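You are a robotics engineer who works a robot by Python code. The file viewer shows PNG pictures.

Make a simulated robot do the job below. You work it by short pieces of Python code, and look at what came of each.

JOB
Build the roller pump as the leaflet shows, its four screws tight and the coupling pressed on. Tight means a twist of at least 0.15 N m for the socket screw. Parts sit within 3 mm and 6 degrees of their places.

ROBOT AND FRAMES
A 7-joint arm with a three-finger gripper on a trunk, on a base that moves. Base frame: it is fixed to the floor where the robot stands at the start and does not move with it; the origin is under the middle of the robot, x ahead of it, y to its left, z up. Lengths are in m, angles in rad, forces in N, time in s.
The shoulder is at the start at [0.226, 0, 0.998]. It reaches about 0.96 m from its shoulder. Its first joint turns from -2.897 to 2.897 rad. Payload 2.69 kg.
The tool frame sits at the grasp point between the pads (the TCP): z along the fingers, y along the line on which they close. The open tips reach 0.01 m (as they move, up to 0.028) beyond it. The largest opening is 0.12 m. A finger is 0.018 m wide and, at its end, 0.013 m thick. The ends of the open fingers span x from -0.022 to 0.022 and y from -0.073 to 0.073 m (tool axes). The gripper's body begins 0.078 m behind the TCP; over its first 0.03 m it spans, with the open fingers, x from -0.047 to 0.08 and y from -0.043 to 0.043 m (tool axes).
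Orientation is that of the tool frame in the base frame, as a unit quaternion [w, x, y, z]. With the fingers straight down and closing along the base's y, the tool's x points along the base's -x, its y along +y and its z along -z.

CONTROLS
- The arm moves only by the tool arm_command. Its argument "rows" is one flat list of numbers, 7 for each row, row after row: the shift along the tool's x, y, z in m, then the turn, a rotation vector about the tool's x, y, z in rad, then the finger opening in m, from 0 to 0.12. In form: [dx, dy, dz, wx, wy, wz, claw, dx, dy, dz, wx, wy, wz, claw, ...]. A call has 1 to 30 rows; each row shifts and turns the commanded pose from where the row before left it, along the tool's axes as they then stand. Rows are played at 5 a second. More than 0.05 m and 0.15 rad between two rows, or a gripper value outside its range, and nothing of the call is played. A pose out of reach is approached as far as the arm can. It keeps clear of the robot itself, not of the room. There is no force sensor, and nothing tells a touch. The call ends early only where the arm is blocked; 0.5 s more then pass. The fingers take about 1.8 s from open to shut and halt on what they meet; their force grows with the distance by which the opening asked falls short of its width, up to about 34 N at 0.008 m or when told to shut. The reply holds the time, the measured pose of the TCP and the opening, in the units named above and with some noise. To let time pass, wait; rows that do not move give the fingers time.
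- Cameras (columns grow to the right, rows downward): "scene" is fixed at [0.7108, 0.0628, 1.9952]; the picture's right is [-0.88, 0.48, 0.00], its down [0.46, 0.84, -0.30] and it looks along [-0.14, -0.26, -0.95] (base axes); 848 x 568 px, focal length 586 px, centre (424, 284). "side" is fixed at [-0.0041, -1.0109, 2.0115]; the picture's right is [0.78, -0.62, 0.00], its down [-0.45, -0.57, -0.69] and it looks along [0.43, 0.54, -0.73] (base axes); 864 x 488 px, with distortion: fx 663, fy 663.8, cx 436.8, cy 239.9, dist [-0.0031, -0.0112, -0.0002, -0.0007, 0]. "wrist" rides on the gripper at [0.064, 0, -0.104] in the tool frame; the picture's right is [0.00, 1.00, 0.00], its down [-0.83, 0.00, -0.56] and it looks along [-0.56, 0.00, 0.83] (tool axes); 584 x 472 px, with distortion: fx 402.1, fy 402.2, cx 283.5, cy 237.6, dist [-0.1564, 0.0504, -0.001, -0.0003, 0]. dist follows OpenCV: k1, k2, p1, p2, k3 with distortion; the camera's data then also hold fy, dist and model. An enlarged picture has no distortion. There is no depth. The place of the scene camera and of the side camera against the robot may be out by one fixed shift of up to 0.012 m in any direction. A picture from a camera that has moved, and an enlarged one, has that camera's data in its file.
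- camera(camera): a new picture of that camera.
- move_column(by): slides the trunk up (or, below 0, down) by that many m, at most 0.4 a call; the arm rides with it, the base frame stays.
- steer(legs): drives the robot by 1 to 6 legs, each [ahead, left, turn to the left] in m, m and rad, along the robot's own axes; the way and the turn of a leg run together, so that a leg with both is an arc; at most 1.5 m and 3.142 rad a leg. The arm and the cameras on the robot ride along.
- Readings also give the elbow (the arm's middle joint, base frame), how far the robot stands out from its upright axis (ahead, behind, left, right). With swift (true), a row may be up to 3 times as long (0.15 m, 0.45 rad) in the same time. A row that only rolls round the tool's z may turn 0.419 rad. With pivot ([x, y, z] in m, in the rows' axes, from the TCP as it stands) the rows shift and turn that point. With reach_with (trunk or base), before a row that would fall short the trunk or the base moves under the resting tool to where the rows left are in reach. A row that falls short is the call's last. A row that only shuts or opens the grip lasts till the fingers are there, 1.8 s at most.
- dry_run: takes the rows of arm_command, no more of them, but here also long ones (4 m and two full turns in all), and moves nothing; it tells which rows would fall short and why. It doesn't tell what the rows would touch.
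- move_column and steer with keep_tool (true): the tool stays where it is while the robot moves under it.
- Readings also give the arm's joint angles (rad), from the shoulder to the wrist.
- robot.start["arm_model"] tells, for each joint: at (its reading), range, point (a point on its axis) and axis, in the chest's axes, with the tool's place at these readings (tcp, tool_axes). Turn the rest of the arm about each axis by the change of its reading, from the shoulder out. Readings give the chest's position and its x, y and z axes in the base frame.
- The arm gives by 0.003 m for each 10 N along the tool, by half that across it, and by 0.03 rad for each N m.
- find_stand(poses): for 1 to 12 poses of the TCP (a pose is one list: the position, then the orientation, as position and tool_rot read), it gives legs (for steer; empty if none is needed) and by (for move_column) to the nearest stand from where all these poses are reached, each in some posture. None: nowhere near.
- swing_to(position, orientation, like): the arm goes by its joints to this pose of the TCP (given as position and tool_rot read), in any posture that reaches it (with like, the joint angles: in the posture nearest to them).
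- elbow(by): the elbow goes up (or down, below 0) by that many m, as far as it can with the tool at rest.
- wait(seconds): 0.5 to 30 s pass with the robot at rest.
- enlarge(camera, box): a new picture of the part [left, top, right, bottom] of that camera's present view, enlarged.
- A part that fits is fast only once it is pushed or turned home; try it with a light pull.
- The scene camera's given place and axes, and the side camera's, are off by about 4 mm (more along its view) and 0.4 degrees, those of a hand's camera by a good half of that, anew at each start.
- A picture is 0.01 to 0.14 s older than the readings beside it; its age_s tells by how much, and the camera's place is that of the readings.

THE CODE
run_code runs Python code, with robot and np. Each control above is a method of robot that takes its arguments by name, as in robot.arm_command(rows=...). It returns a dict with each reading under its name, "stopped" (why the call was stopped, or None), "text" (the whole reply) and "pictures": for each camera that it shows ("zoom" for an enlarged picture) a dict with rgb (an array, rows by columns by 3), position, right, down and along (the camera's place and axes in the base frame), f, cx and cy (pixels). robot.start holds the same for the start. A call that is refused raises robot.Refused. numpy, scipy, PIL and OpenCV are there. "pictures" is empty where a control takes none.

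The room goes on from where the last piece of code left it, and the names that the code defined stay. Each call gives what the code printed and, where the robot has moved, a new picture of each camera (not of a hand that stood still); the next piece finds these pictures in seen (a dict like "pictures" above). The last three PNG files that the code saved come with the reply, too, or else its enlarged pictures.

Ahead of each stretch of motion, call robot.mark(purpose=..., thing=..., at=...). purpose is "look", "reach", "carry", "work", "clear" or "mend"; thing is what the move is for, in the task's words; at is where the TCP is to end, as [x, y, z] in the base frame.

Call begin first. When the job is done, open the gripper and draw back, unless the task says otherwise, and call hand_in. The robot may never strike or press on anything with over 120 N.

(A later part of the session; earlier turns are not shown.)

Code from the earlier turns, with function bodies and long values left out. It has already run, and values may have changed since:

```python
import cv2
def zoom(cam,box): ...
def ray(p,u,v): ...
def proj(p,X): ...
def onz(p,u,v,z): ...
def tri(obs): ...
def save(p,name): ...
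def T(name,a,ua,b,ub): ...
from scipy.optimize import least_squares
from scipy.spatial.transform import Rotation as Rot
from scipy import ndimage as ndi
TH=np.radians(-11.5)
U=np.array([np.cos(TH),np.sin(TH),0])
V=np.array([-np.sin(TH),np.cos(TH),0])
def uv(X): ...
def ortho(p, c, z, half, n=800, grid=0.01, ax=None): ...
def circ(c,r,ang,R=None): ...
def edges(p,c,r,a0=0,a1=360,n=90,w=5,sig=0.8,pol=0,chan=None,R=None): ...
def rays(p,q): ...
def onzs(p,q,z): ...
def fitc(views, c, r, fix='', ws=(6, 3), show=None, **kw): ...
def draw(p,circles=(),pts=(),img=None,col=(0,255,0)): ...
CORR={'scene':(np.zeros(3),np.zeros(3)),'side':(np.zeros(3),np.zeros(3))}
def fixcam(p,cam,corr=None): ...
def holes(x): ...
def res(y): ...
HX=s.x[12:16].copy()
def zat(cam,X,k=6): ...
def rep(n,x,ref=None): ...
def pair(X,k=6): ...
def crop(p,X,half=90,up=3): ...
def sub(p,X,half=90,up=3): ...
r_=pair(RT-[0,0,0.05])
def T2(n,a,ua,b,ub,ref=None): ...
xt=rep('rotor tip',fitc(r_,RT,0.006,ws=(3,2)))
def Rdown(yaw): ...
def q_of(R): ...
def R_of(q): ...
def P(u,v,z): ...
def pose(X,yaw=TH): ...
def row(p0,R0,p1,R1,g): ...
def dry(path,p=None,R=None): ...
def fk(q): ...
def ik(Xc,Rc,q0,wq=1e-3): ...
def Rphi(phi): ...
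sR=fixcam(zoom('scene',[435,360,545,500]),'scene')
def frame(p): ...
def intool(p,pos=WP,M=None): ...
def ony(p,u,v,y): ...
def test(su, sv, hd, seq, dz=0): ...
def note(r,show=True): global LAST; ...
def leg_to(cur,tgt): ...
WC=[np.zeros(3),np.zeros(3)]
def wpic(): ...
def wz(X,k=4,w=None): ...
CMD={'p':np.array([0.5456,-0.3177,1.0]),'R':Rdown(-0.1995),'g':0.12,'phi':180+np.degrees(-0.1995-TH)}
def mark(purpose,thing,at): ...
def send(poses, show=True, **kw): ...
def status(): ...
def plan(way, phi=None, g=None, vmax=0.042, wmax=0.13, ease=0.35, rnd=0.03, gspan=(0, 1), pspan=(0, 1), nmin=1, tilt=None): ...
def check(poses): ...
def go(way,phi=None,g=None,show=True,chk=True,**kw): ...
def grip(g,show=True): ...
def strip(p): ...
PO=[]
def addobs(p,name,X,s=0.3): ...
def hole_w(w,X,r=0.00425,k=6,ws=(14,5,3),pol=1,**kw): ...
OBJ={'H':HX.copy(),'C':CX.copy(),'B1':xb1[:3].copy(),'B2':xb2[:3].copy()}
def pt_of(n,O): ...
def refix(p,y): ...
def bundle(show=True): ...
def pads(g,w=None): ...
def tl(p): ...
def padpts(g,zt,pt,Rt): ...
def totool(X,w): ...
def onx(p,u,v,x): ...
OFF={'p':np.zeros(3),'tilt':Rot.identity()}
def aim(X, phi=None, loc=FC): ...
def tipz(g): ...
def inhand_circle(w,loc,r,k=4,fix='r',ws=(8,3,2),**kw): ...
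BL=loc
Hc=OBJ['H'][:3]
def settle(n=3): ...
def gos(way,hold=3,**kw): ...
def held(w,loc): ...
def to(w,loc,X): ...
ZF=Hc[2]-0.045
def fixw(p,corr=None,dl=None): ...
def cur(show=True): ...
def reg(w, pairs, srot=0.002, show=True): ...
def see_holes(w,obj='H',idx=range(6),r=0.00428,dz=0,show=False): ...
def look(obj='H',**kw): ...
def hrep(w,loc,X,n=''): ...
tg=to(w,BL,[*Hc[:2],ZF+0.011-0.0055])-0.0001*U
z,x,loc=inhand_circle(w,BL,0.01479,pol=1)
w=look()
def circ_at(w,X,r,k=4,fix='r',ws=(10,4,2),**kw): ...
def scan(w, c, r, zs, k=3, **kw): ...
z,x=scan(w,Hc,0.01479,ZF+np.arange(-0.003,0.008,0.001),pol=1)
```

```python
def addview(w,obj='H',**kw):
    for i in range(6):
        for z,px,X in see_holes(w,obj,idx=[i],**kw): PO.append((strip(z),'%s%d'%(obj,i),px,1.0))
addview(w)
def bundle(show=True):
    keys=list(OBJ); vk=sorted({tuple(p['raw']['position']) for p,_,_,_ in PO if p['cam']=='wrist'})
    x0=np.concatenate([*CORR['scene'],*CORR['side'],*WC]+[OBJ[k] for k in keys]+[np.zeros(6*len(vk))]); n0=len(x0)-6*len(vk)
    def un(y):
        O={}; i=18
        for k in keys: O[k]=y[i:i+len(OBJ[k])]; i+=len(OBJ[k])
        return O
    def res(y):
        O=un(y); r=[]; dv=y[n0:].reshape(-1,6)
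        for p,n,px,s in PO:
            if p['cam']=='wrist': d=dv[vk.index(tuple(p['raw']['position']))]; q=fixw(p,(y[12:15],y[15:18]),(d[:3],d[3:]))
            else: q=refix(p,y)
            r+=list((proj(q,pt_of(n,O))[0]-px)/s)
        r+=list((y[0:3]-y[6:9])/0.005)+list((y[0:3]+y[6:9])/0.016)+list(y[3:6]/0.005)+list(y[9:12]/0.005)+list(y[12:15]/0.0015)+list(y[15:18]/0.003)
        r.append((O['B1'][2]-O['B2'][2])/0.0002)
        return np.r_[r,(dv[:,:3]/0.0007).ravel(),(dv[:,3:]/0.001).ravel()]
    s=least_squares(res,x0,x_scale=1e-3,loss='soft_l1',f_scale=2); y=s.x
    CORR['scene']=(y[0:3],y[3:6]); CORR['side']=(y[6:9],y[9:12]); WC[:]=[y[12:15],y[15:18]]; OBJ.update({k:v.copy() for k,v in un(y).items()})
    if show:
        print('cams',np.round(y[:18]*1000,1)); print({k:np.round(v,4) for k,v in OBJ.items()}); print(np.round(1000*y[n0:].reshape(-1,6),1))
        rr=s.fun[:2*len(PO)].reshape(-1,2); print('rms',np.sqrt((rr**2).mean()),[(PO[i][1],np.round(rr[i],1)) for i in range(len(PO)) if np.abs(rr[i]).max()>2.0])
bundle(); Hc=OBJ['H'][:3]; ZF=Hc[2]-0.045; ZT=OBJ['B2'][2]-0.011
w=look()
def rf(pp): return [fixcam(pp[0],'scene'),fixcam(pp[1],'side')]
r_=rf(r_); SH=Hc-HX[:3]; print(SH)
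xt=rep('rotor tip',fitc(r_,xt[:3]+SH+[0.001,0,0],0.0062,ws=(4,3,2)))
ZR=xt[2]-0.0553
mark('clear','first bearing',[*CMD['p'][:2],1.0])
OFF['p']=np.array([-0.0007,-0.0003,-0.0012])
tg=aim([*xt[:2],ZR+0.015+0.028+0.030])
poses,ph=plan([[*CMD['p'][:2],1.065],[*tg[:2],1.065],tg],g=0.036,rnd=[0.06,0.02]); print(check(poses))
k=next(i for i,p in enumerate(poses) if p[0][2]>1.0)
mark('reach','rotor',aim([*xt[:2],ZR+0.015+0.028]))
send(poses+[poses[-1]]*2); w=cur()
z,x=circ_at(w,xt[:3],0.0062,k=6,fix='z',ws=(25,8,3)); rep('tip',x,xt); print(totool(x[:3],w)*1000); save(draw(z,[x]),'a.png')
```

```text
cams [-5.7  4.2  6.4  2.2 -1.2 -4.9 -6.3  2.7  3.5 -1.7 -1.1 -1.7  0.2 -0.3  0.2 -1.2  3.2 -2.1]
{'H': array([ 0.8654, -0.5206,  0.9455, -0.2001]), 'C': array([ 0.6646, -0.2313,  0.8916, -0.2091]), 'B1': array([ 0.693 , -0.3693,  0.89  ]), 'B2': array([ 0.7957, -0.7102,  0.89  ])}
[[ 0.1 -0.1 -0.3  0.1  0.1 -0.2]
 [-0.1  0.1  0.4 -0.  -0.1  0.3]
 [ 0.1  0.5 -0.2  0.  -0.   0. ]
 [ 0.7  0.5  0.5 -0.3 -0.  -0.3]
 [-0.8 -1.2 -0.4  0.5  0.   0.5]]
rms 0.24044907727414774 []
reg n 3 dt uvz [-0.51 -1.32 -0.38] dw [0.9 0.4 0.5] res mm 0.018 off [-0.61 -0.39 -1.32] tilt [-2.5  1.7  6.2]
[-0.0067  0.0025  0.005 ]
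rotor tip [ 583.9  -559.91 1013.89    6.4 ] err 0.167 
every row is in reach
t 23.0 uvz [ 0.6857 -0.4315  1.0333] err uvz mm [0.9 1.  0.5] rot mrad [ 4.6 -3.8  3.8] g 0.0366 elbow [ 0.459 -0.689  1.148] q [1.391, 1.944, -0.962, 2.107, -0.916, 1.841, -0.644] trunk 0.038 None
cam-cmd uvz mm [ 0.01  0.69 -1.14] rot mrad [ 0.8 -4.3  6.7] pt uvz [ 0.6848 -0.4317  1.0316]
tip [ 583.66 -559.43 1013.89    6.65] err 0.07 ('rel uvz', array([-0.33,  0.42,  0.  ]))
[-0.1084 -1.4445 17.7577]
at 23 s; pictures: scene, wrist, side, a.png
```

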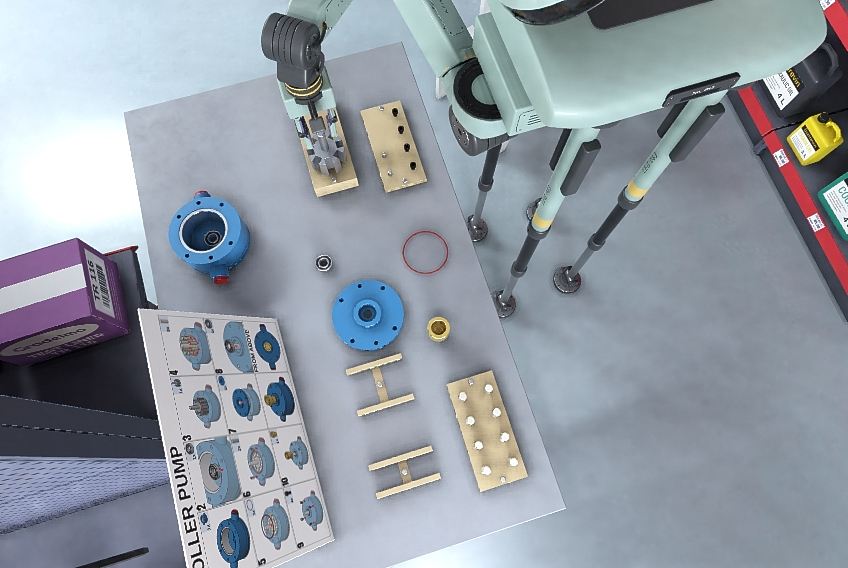

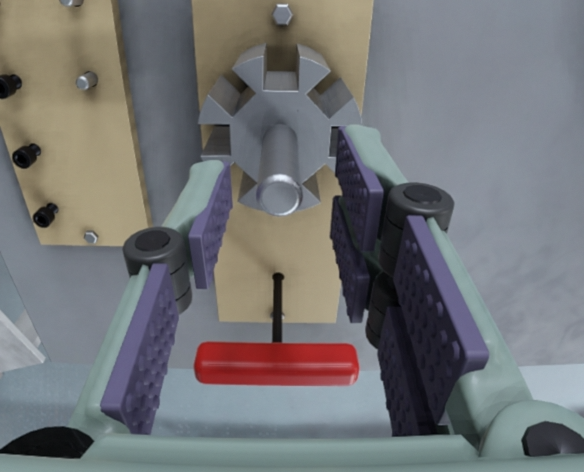

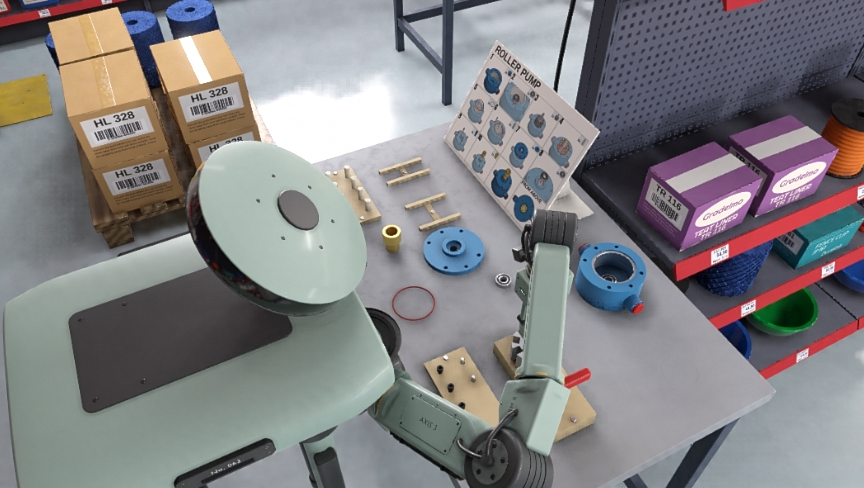

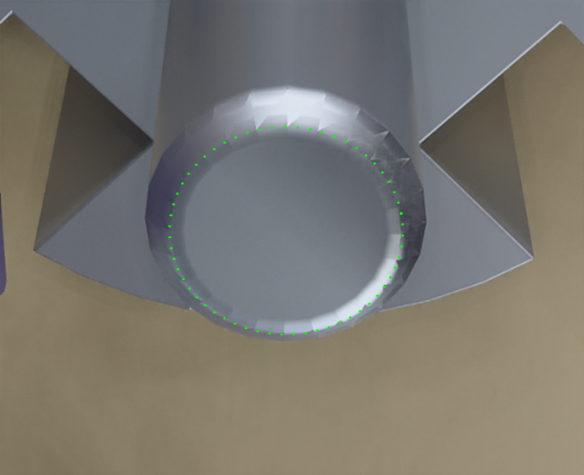

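```python
FC=np.array([-0.0004,0.0002,0])
z,x=circ_at(w,x[:3],0.0058,k=6,fix='z',ws=(6,3),sig=2); rep('flat',x,xt)
tg=to(w,FC+[0,0,0.028],[*x[:2],ZR+0.015])
w=gos([tg],g=0.026,vmax=0.015,hold=1)
grip(0.004); w=cur()
z=wz(held(w,[0,0,0.0]),2.5,w); save(z,'a.png')
```

```text
flat [ 583.74 -559.3  1013.89    5.95] err 0.053 ('rel uvz', array([-0.28,  0.57,  0.  ]))
cam-cmd uvz mm [-1.52  0.68 -1.3 ] rot mrad [ 1.3 -3.5  9.2] pt uvz [ 0.6817 -0.4313  1.0014]
t 25.5 uvz [ 0.6825 -0.4315  1.0025] err uvz mm [-0.7  0.5 -0.2] rot mrad [ 4.6 -3.8  5.3] g 0.0158 elbow [ 0.454 -0.696  1.141] q [1.407, 1.915, -1.007, 2.176, -0.956, 1.789, -0.634] trunk 0.038 None
cam-cmd uvz mm [-0.32  1.36 -1.99] rot mrad [ 1.1 -5.7 10.4] pt uvz [ 0.6829 -0.4307  1.0007]
at 26 s; pictures: scene, wrist, side, a.png
```

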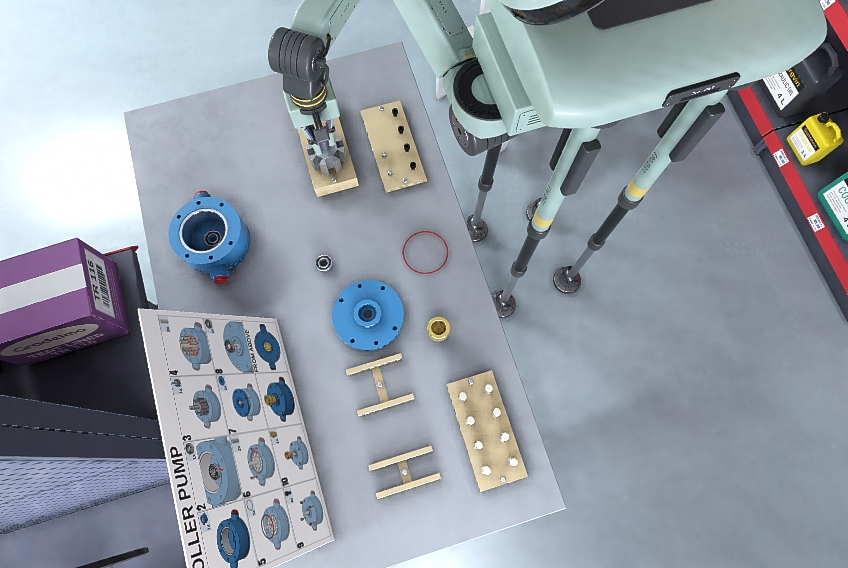

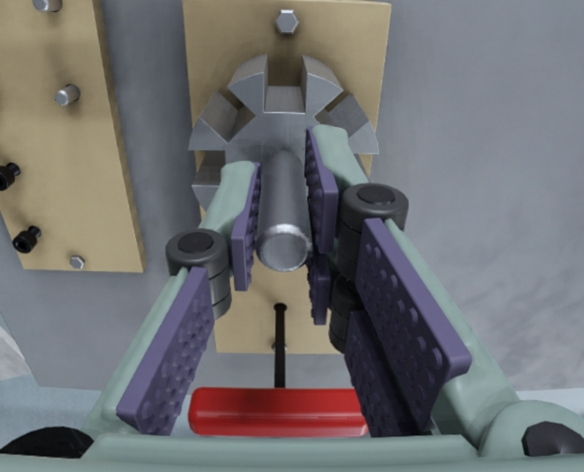

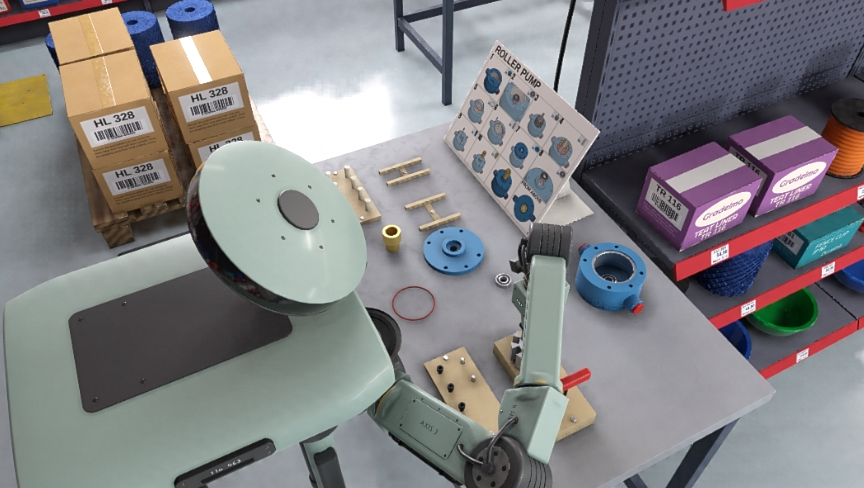

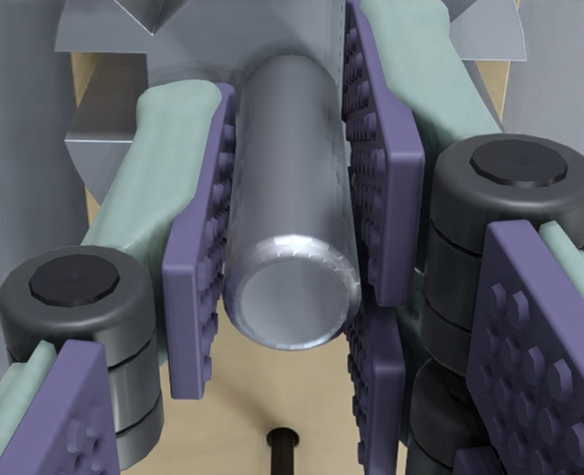

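```python
z,x=circ_at(w,held(w,[0,0,-0.0125]),0.0059,k=6,fix='z',ws=(25,8,3),sig=2); RTOP0=totool(x[:3],w); print(RTOP0*1000,x[3])
OFF['p']=np.array([-0.0007,-0.0003,-0.0015])
tg=aim([*Hc[:2],1.08],loc=[RTOP0[0],RTOP0[1],0]); mark('carry','rotor',[*tg[:2],ZF+0.044+0.043])
go([CMD['p']+[0,0,0.04]],vmax=0.015,show=False)
w=gos([[*CMD['p'][:2],tg[2]],tg],rnd=0.04,vmax=0.035,show=True)
w=look()
save(sub(zat('scene',held(w,[0,0,0.06])),held(w,[0,0,0.06]),200,2),'a.png'); save(sub(zat('side',held(w,[0,0,0.06])),held(w,[0,0,0.06]),200,2),'b.png'); save(wz(held(w,[0,0,0.03]),1.8,w),'c.png')
```

```text
[ -0.7243   0.4185 -12.4984] 0.006256392752612395
t 30.5 uvz [ 0.9528 -0.3352  1.0814] err uvz mm [ 0.7  1.3 -0.1] rot mrad [ 1.5 -1.3  2.5] g 0.0158 elbow [ 0.663 -0.499  1.171] q [0.518, 2.058, -1.4, 1.018, -1.22, 1.953, -0.96] trunk 0.038 None
cam-cmd uvz mm [-0.68  0.13 -0.7 ] rot mrad [ 0.1 -1.2  7.1] pt uvz [ 0.9513 -0.3363  1.0808]
reg n 2 dt uvz [-0.32  0.32 -0.1 ] dw [0.  0.1 0.3] res mm 0.001 off [-1.    0.45 -0.8 ] tilt [ 0.1 -1.1  7.3]
at 30 s; pictures: scene, wrist, side, a.png, b.png, c.png
```

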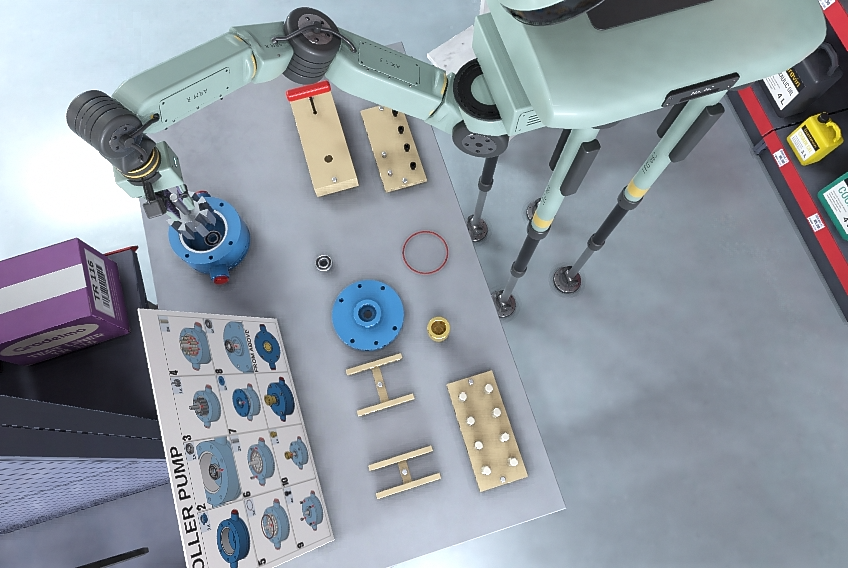

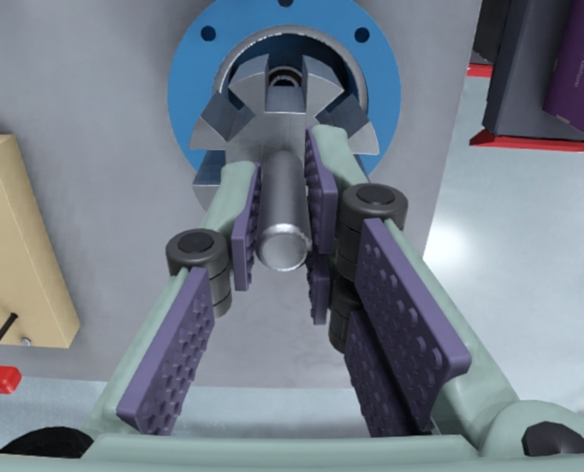

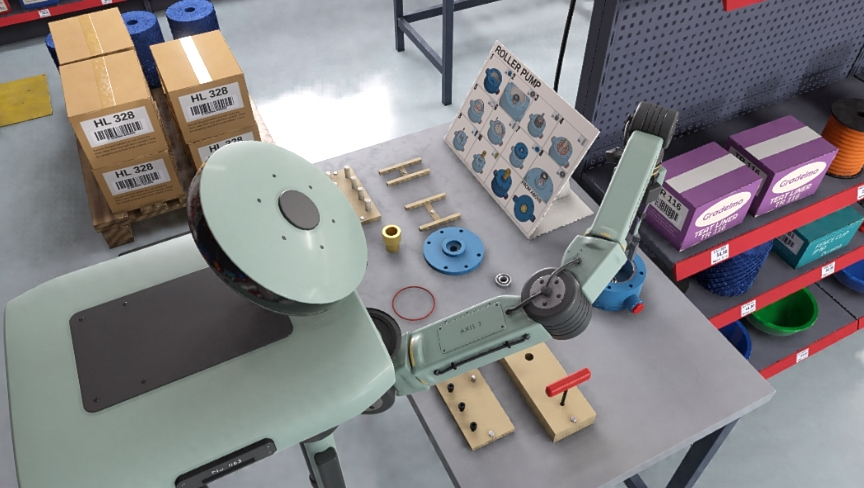

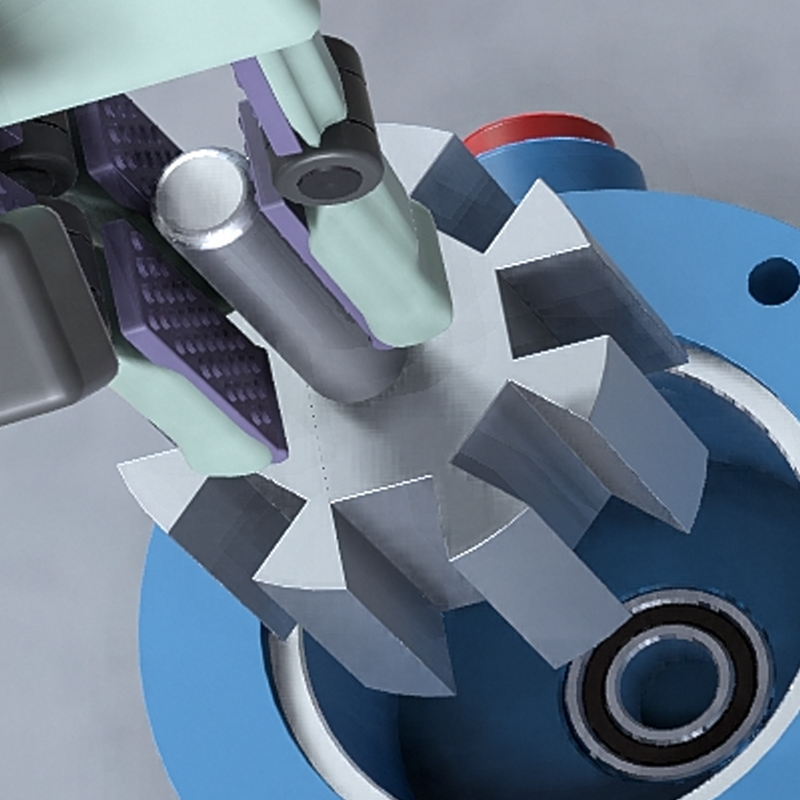

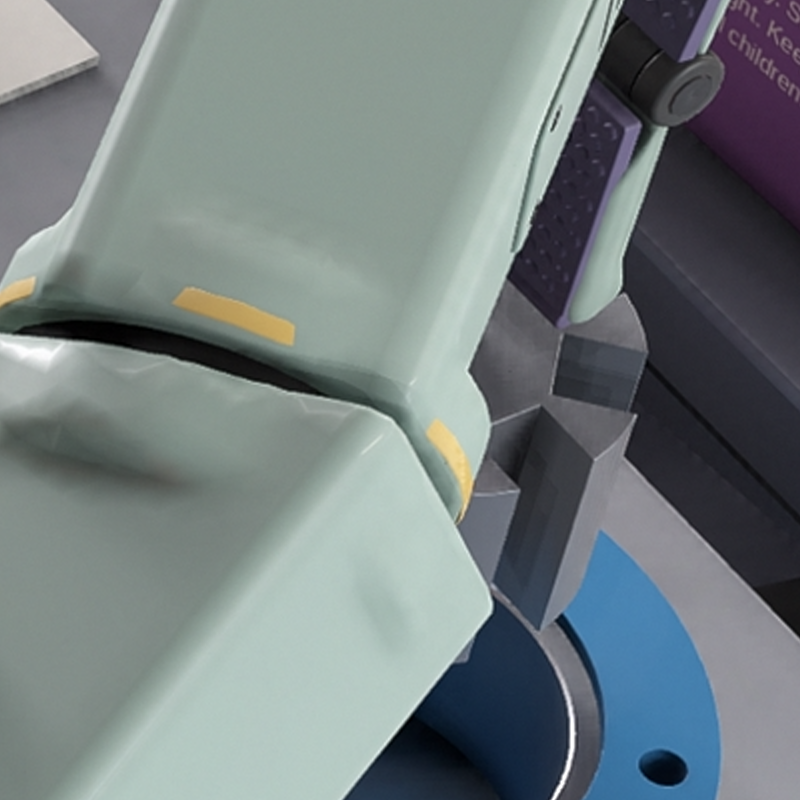

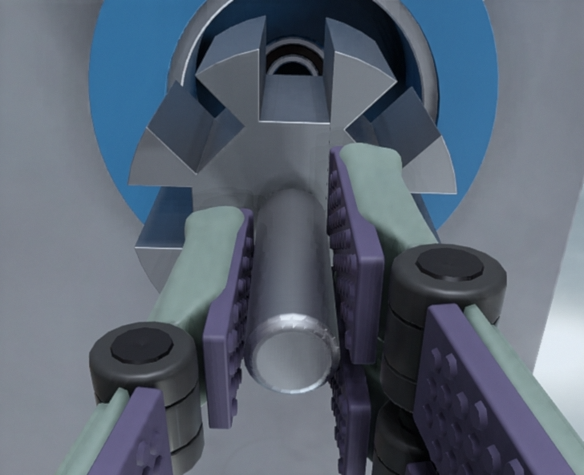

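```python
def rotor_model(Ro=0.038,hw=0.0076,ri=0.0226,slots=range(8),z=0.0,n=7,arcs=True):
    Pp=[];Tt=[]; xo=np.sqrt(Ro**2-hw**2); s=np.linspace(0.12,0.88,n)[:,None]
    for k in slots:
        M=Rot.from_euler('z',k*np.pi/4).as_matrix()
        for a,b in [((ri,hw),(xo,hw)),((ri,-hw),(xo,-hw)),((ri,-hw),(ri,hw))]:
            a=np.array([*a,z]);b=np.array([*b,z]); Pp.append((a+s*(b-a))@M.T); Tt.append(np.tile((b-a)/np.linalg.norm(b-a),(n,1))@M.T)
        if arcs:
            a0=np.arcsin(hw/Ro); an=a0+s[:,0]*(np.pi/4-2*a0)+k*np.pi/4
            Pp.append(np.stack([Ro*np.cos(an),Ro*np.sin(an),z+0*an],1)); Tt.append(np.stack([-np.sin(an),np.cos(an),0*an],1))
    return np.vstack(Pp),np.vstack(Tt)
def find_edges(p,X,Tn,w,sig=0.8,thr=0.5):
    q=proj(p,X); t=proj(p,X+1e-4*Tn)-q; nrm=np.stack([t[:,1],-t[:,0]],1); nrm/=np.linalg.norm(nrm,axis=1)[:,None]
    img=cv2.GaussianBlur(p['rgb'].astype(np.float32),(0,0),sig); s=np.arange(-w,w+0.01,0.25)
    tt=np.stack([-nrm[:,1],nrm[:,0]],1); val=0
    for o in (-2,0,2):
        pts=q[:,None,:]+s[None,:,None]*nrm[:,None,:]+o*tt[:,None,:]
        val=val+np.stack([ndi.map_coordinates(img[...,k],[pts[...,1],pts[...,0]],order=1,mode='nearest') for k in range(3)],-1)/3
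    m=np.linalg.norm(ndi.gaussian_filter1d(val,2,axis=1,order=1),axis=2); i=m.argmax(1); h,wd=img.shape[:2]
    ok=(i>1)&(i<len(s)-2)&(m.max(1)>thr)&(q[:,0]>w)&(q[:,0]<wd-w)&(q[:,1]>w)&(q[:,1]<h-w)
    return q+s[i][:,None]*nrm,nrm,ok
def fit_model(pics,model,x0,free,ws=(8,4,2),prior=None,**kw):
    x=np.array(x0,float); free=list(free)
    for w_ in ws:
        X,Tn=model(x); E=[find_edges(p,X,Tn,w_,**kw) for p in pics]
        def res(y):
            xx=x.copy(); xx[free]=y; X,_=model(xx); r=[np.sum((proj(p,X)-e)*n,1)[ok] for p,(e,n,ok) in zip(pics,E)]
            if prior is not None: r.append(prior(xx))
            return np.concatenate(r)
        s=least_squares(res,x[free],loss='cauchy',f_scale=0.6,x_scale=1e-3); x[free]=s.x
    fit_model.err=float(np.median(np.abs(s.fun))); fit_model.n=int((np.abs(s.fun)<1).sum()); return x
def rotor_at(x):
    # x: centre of top face, tilt x, tilt y, yaw, Ro, hw, ri
    Pp,Tt=rotor_model(*x[6:9]); M=(Rot.from_rotvec([x[3],x[4],0])*Rot.from_euler('z',x[5])).as_matrix()
    return x[:3]+Pp@M.T,Tt@M.T
def dots(p,X,col=(0,255,0),img=None):
    im=(p['rgb'] if img is None else img).copy()
    for a in proj(p,X): cv2.circle(im,(int(round(a[0]*16)),int(round(a[1]*16))),12,col,-1,cv2.LINE_AA,4)
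    return im
zw=wz(held(w,[0.005,0,0.043]),2.6,w); zs=zat('scene',held(w,[0,0,0.05]))
x0=np.r_[held(w,[-0.0006,0.0004,0.0428]),0,0,TH,0.038,0.0076,0.0226]
xr=fit_model([zw],rotor_at,x0,[0,1,2,5],ws=(12,6,3)); print(xr,fit_model.err,fit_model.n)
xs_=fit_model([zs],rotor_at,xr,[0,1,5],ws=(5,3,2)); print(xs_,fit_model.err,fit_model.n)
xr2=fit_model([zw,zs],rotor_at,xr,[0,1,2,5,6,7,8],ws=(4,3,2)); print(xr2*1000,fit_model.err,fit_model.n)
xr3=fit_model([zw,zs],rotor_at,xr2,range(9),ws=(3,2)); print(xr3*1000,fit_model.err,fit_model.n)
print('top face in tool',1000*totool(xr2[:3],w))
zt_=wz(held(w,RTOP0),6,w); zs2=zat('scene',held(w,RTOP0))
xt1=fitc([zt_],held(w,RTOP0),0.0059,fix='z',ws=(10,5),sig=2); print(totool(xt1[:3],w)*1000,xt1[3],fitc.err)
save(dots(zw,rotor_at(xr2)[0]),'a.png'); save(dots(sub(zs,xr[:3],160,2),rotor_at(xr2)[0]),'b.png'); save(draw(zt_,[xt1,[*xt1[:2],xt1[2]-0.002,0.008]]),'c.png')
```

```text
[ 0.8648 -0.5192  1.0378  0.      0.     -0.2216  0.038   0.0076  0.0226] 0.31379080237597257 112
[ 0.8654 -0.519   1.0378  0.      0.     -0.2192  0.038   0.0076  0.0226] 0.48049714428329543 155
[ 864.9016 -518.8466 1038.5505    0.        0.     -221.1056   37.7597    7.5824   22.6337] 0.6944169697258413 255
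[ 864.91   -518.7946 1038.5805   -1.0502    4.4557 -222.3556   37.7188    7.6072   22.6027] 0.7004027778710411 266
top face in tool [-0.0172 -0.1007 42.1453]
[ -0.7173   0.2444 -12.4986] 0.006172112693198767 0.09384194243119114
at 30 s; pictures: a.png, b.png, c.png
```

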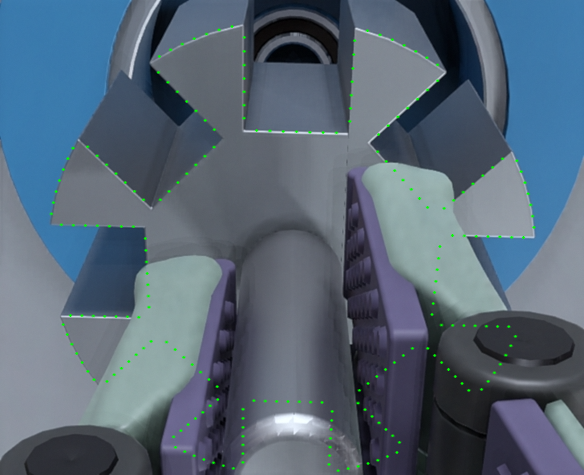

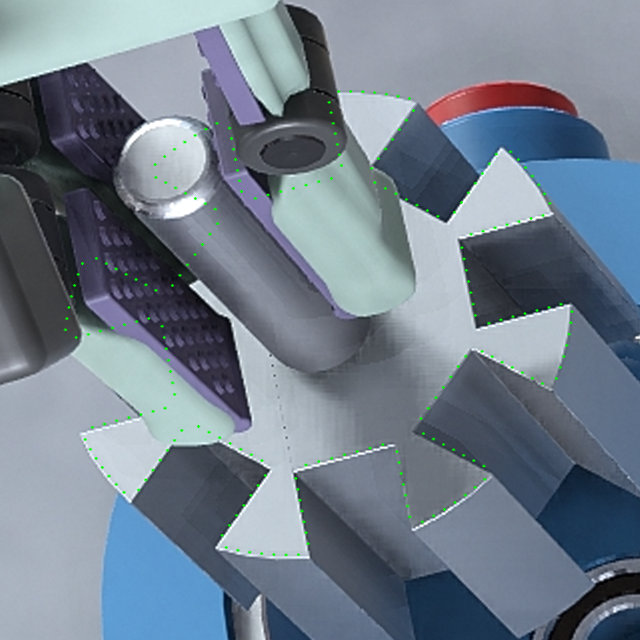

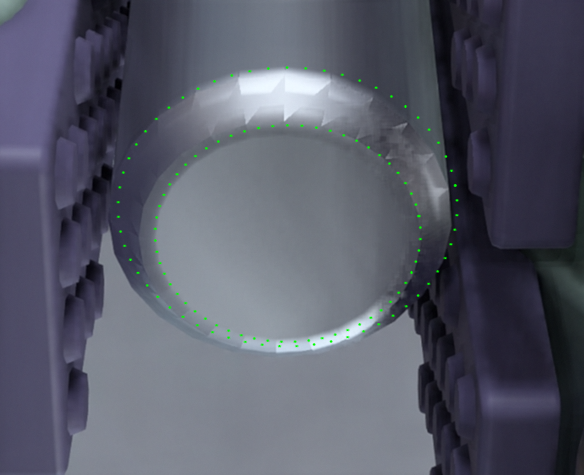

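```python
def rotor_full(x):
    Ro,hw,ri,hh=x[6:10]; P1,T1=rotor_model(Ro,hw,ri); P2,T2_=rotor_model(Ro,hw,ri,z=-hh); xo=np.sqrt(Ro**2-hw**2); P3=[]
    for k in range(8):
        M=Rot.from_euler('z',k*np.pi/4).as_matrix()
        for a in [(xo,hw),(xo,-hw),(ri,hw),(ri,-hw)]:
            for zz in np.linspace(0.08,0.92,10): P3.append(M@np.array([*a,-hh*zz]))
    Pp=np.vstack([P1,P2,P3]); Tt=np.vstack([T1,T2_,np.tile([0,0,1.],(len(P3),1))])
    M=(Rot.from_rotvec([x[3],x[4],0])*Rot.from_euler('z',x[5])).as_matrix()
    return x[:3]+Pp@M.T,Tt@M.T
def rotor_vis(x,p):
    X,_=rotor_full(x); M=(Rot.from_rotvec([x[3],x[4],0])*Rot.from_euler('z',x[5])).as_matrix(); Ro,hw,ri,hh=x[6:10]
    d=p['position']-X; d/=np.linalg.norm(d,axis=1)[:,None]; vis=np.ones(len(X),bool)
    for s in np.arange(0.001,0.12,0.0005):
        Q=(X+s*d-x[:3])@M; r=np.hypot(Q[:,0],Q[:,1]); a=np.arctan2(Q[:,1],Q[:,0]); a=(a+np.pi/8)%(np.pi/4)-np.pi/8
        ins=(Q[:,2]<-1e-4)&(Q[:,2]>-hh)&(r<Ro-1e-4)&~((np.abs(r*np.sin(a))<hw+1e-4)&(r*np.cos(a)>ri-1e-4))
        ins|=(Q[:,2]>0)&(Q[:,2]<0.055)&(r<0.009); vis&=~ins
    q=proj(p,X); im=p['rgb'].astype(int); h,wd=im.shape[:2]
    bad=((im[...,1]-im[...,0]>8)&(im[...,1]>=im[...,2]-2))|((im[...,2]-im[...,1]>15)&(im[...,0]>im[...,1]+2)); bad=ndi.binary_dilation(ndi.binary_opening(bad,iterations=2),iterations=5)
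    qi=np.clip(np.round(q).astype(int),0,[wd-1,h-1]); return vis&~bad[qi[:,1],qi[:,0]]
def fit_model(pics,model,x0,free,ws=(8,4,2),prior=None,vis=None,shifts=None,**kw):
    x=np.array(x0,float); free=list(free); VV=[vis(x,p) if vis else True for p in pics]
    for w_ in ws:
        X,Tn=model(x); E=[find_edges(p,X,Tn,w_,**kw) for p in pics]
        def res(y):
            xx=x.copy(); xx[free]=y; X,_=model(xx); r=[np.sum((proj(p,X+(shifts(xx,j) if shifts else 0))-e)*n,1)[ok&v] for j,(p,(e,n,ok),v) in enumerate(zip(pics,E,VV))]
            if prior is not None: r.append(prior(xx))
            return np.concatenate(r)
        s=least_squares(res,x[free],loss='cauchy',f_scale=0.6,x_scale=1e-3); x[free]=s.x
    fit_model.err=float(np.median(np.abs(s.fun))); fit_model.n=int((np.abs(s.fun)<1).sum()); fit_model.V=VV; return x
zw2=wz(held(w,[0.012,0,0.05]),2.4,w); zd=zat('side',held(w,[0,0,0.06]))
xf=np.r_[xr2,0.044]
for name,pics,free in [('wrist',[zw2],[0,1,2,3,4,5,9]),('scene',[zs],[0,1,3,4,5,9]),('both',[zw2,zs],range(10)),('all',[zw2,zs,zd],range(10))]:
    y=fit_model(pics,rotor_full,xf,free,ws=(5,3,2),vis=rotor_vis); M=Rot.from_rotvec([y[3],y[4],0])
    print(name,np.round(y*1000,2),fit_model.err,fit_model.n,'top',np.round(1000*totool(y[:3],w),2),'stub',np.round(1000*totool(y[:3]+M.apply([0,0,-0.055]),w),2))
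X=rotor_full(y)[0]
save(np.hstack([dots(zw2,X[fit_model.V[0]])[:472],dots(sub(zs,y[:3]-[0,0,0.02],118,2),X[fit_model.V[1]]),dots(sub(zd,y[:3]-[0,0,0.02],118,2),X[fit_model.V[2]])]),'a.png')
```

```text
wrist [ 864.91 -518.87 1038.67   -3.86   -1.01 -219.82   37.76    7.58   22.63   43.78] 0.24953535541038863 260 top [-0.04 -0.09 42.02] stub [-0.24 -0.06 97.02]
scene [ 865.26 -518.52 1038.55   -5.92    4.41 -221.3    37.76    7.58   22.63   43.93] 0.24997712825499516 300 top [ 0.37  0.19 42.15] stub [ 0.   -0.04 97.14]
both [ 864.99 -518.72 1038.73   -4.75   -0.71 -220.09   37.67    7.62   22.61   44.13] 0.5914355619220986 469 top [ 0.13 -0.04 41.97] stub [-0.13 -0.01 96.97]
all [ 864.97 -519.07 1038.18   -3.56   -0.89 -218.67   37.9     7.62   22.79   43.88] 0.6452687104341612 535 top [-0.23  0.01 42.52] stub [-0.41  0.04 97.52]
at 30 s; pictures: a.png
```

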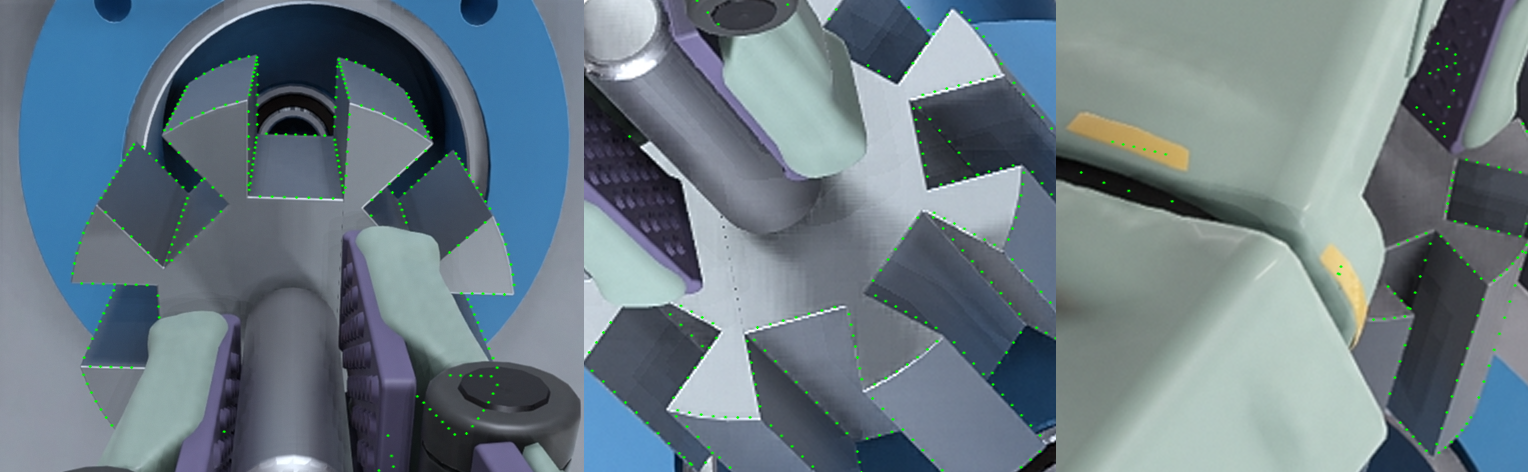

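```python
RS=np.array([-0.0003,0.0,0.0863])   # centre of the rotor's bottom face in the tool frame
gos([to(w,RS,[*Hc[:2],ZF+0.015])],vmax=0.02,show=True); w=look(show=True); hrep(w,RS,[*Hc[:2],ZF])
zw2=wz(held(w,[0.012,0,0.05]),2.4,w); zs=zat('scene',held(w,[0,0,0.05]))
x0=np.r_[held(w,[-0.0001,0,0.0423]),y[3:]]
for name,pics,free in [('wrist',[zw2],[0,1,2,3,4,5]),('scene',[zs],[0,1,5])]:
    y2=fit_model(pics,rotor_full,x0,free,ws=(5,3,2),vis=rotor_vis); M=Rot.from_rotvec([y2[3],y2[4],0])
    print(name,np.round(y2*1000,2),fit_model.err,fit_model.n,'top',np.round(1000*totool(y2[:3],w),2),'stub-axis',np.round(1000*uv(y2[:3]+M.apply([0,0,-0.055])-Hc),2))
save(zw2,'a.png')
```

```text
t 32.8 uvz [ 0.9529 -0.336   1.0026] err uvz mm [ 0.2  1.8 -0. ] rot mrad [ 1.5 -1.3  2.5] g 0.0158 elbow [ 0.662 -0.531  1.136] q [0.604, 1.951, -1.424, 1.225, -1.251, 1.824, -0.88] trunk 0.038 None
cam-cmd uvz mm [-0.42  0.44 -1.39] rot mrad [-0.9 -0.3  7.8] pt uvz [ 0.9523 -0.3373  1.0013]
H 0 [0.08 0.19] r 4.44 err 0.022 33 False
H 1 [0.61 1.25] r 4.83 err 0.104 17 False
H 2 [-0.17  0.16] r 4.29 err 0.011 72 True
H 4 [-0.03  0.22] r 4.31 err 0.029 72 True
H 5 [-1.67  0.02] r 4.25 err 0.103 23 False
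reg n 2 dt uvz [ 0.06 -0.22 -0.25] dw [-0.  -0.1 -0.7] res mm 0.003 off [-0.36  0.21 -1.64] tilt [-0.9 -0.4  7. ]
 held - target uvz mm [ 0.58 -0.33 14.17]
wrist [ 865.84 -520.97  958.44   -4.81    0.07 -220.82   37.9     7.62   22.79   43.88] 0.2647803542642778 270 top [-0.3  -0.07 42.57] stub-axis [ 0.54 -0.55]
scene [ 865.89 -520.72  958.71   -3.56   -0.89 -219.39   37.9     7.62   22.79   43.88] 0.2600963990204608 262 top [-0.05 -0.06 42.3 ] stub-axis [ 0.58 -0.22]
at 33 s; pictures: scene, wrist, side, a.png
```

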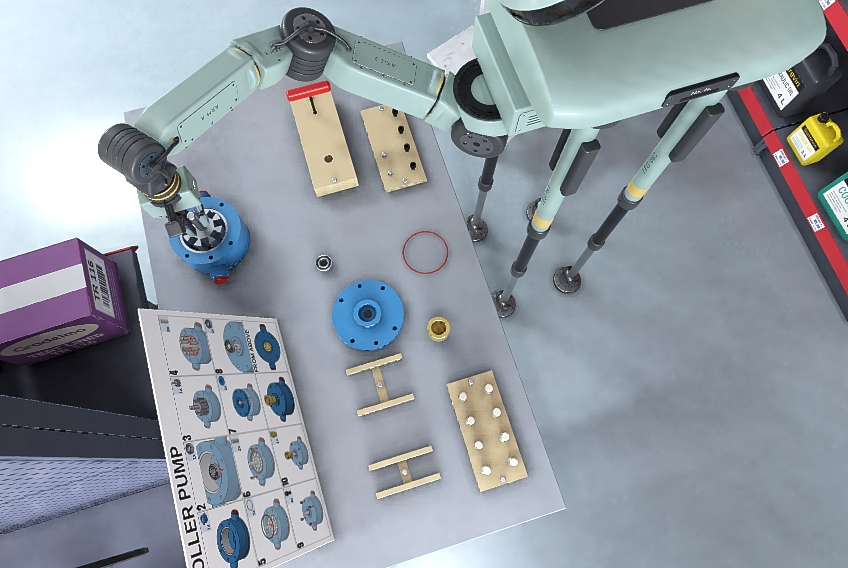

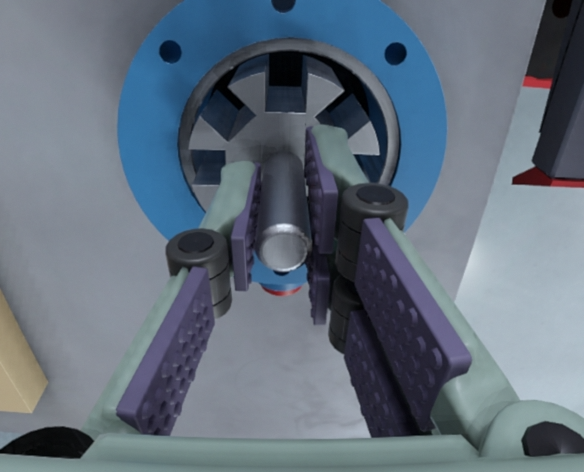

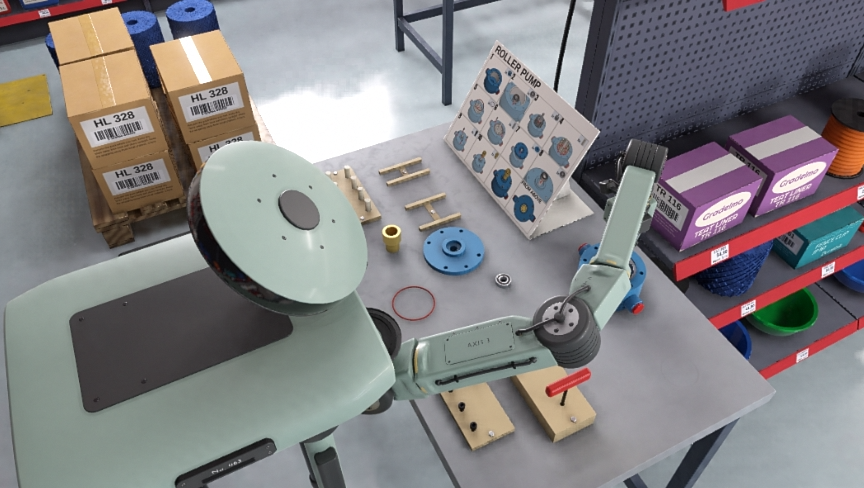

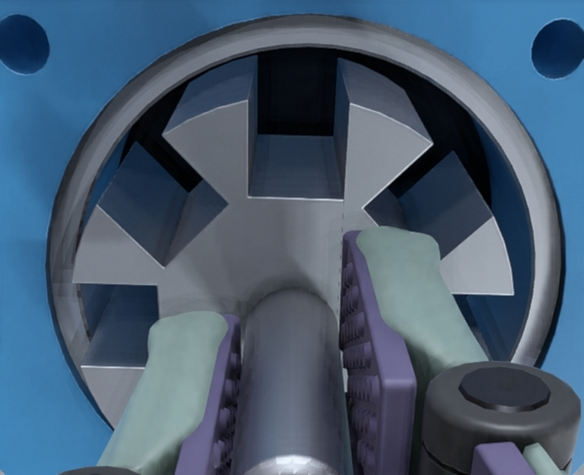

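```python
t1=to(w,RS,[*Hc[:2],ZF+0.012]); t2=to(w,RS,[*Hc[:2],ZF-0.0002])
gos([t1,t2],phi=91.1,vmax=0.004,rnd=0.0005,hold=2,show=True); w=look(); hrep(w,RS,[*Hc[:2],ZF])
zw2=wz(held(w,[0.012,0,0.05]),2.4,w); zs=zat('scene',held(w,[0,0,0.05]))
x0=np.r_[held(w,[-0.0002,0,0.0424]),y[3:]]; x0[5]=-0.2
for name,pics,free in [('wrist',[zw2],[0,1,2,3,4,5]),('scene',[zs],[0,1,5])]:
    y2=fit_model(pics,rotor_full,x0,free,ws=(8,5,3,2),vis=rotor_vis); M=Rot.from_rotvec([y2[3],y2[4],0])
    print(name,np.round(y2*1000,2),fit_model.err,fit_model.n,'top',np.round(1000*totool(y2[:3],w),2),'top-H',np.round(1000*np.r_[uv(y2[:3]-Hc),y2[2]-Hc[2]],2))
save(zw2,'a.png')
```

```text
t 34.5 uvz [ 0.9517 -0.3363  0.9884] err uvz mm [-0.5  1.1  0.1] rot mrad [ 1.6 -1.3  0.2] g 0.0158 elbow [ 0.664 -0.536  1.132] q [0.616, 1.932, -1.429, 1.258, -1.26, 1.805, -0.883] trunk 0.038 None
cam-cmd uvz mm [-0.35  2.34 -0.58] rot mrad [1.6 0.9 4.7] pt uvz [ 0.9518 -0.3351  0.9877]
reg n 3 dt uvz [-0.74 -2.08 -0.55] dw [-2.   0.2  0.5] res mm 0.019 off [-1.1   0.26 -1.13] tilt [-0.4  1.1  5.2]
 held - target uvz mm [-0.87  0.09  0.31]
wrist [ 864.62 -520.24  944.57   -1.14   -0.64 -204.53   37.9     7.62   22.79   43.88] 0.2810104328554388 248 top [-0.23 -0.03 42.58] top-H [-0.85  0.18 -0.97]
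scene [ 864.6  -520.07  944.75   -3.56   -0.89 -204.01   37.9     7.62   22.79   43.88] 0.25469017915340647 219 top [-0.08 -0.07 42.4 ] top-H [-0.9   0.34 -0.79]
at 35 s; pictures: scene, wrist, side, a.png
```

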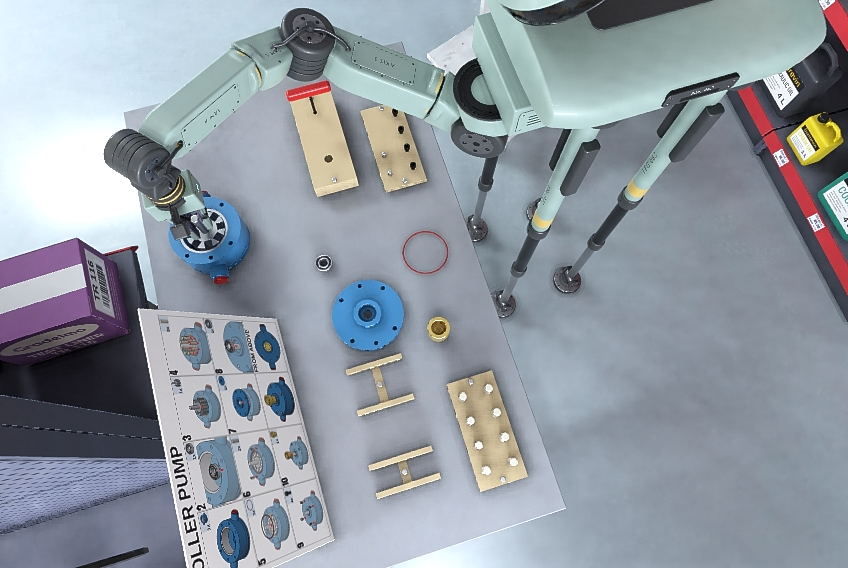

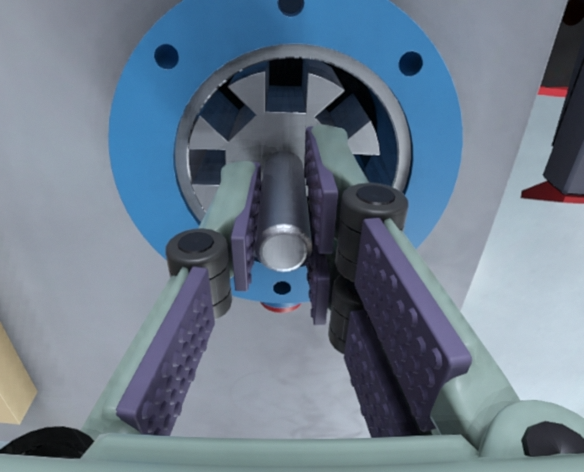

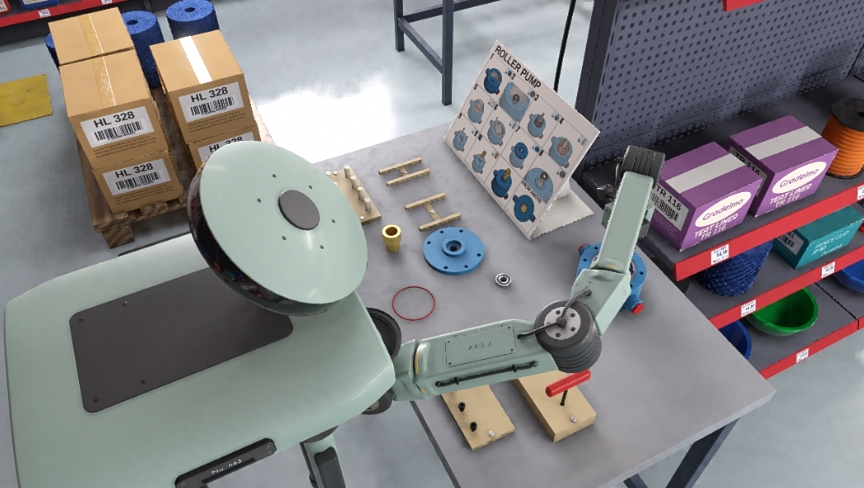

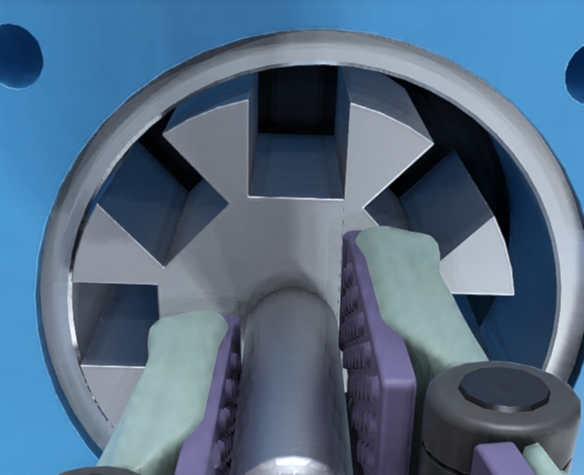

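```python
gos([CMD['p']+0.0008*U-0.0001*V],hold=2); w=look(); hrep(w,RS,[*Hc[:2],ZF])
mark('clear','rotor',CMD['p']+[0,0,0.05])
grip(0.028,False); go([CMD['p']+[0,0,0.052]],vmax=0.03)
sR=fixcam(sR,'scene')
RL=np.array([onz(sR,*p,ZT+0.048) for p in [(315,147),(419,115),(346,245),(451,212),(377,345),(484,311),(409,447),(518,412)]]); print(uv(RL))
rr_=pair(RL.mean(0)); save(np.hstack([sub(p,RL.mean(0)-[0,0,0.02],270,1.4)['rgb'] for p in rr_]) if False else rr_[1]['rgb'],'a.png'); save(rr_[0],'b.png')
```

```text
cam-cmd uvz mm [-0.72  0.62 -0.12] rot mrad [-1.   2.3  7.2] pt uvz [ 0.9522 -0.3369  0.9882]
reg n 3 dt uvz [-0.18 -0.98 -1.04] dw [ 0.1 -0.  -1.3] res mm 0.019 off [-0.9  -0.37 -1.16] tilt [-1.   2.3  5.9]
 held - target uvz mm [ 0.04 -0.68  0.28]
t 37.5 uvz [ 0.9516 -0.3374  1.0388] err uvz mm [-1.4  0.2 -1.5] rot mrad [4.1 1.9 0.2] g 0.028 elbow [ 0.661 -0.517  1.152] q [0.569, 1.997, -1.405, 1.134, -1.234, 1.885, -0.934] trunk 0.038 None
[[0.5743 0.1152]
 [0.5253 0.1159]
 [0.575  0.1598]
 [0.526  0.1604]
 [0.5759 0.2042]
 [0.5266 0.2048]
 [0.5767 0.2484]
 [0.527  0.2491]]
at 37 s; pictures: scene, wrist, side, a.png, b.png
```

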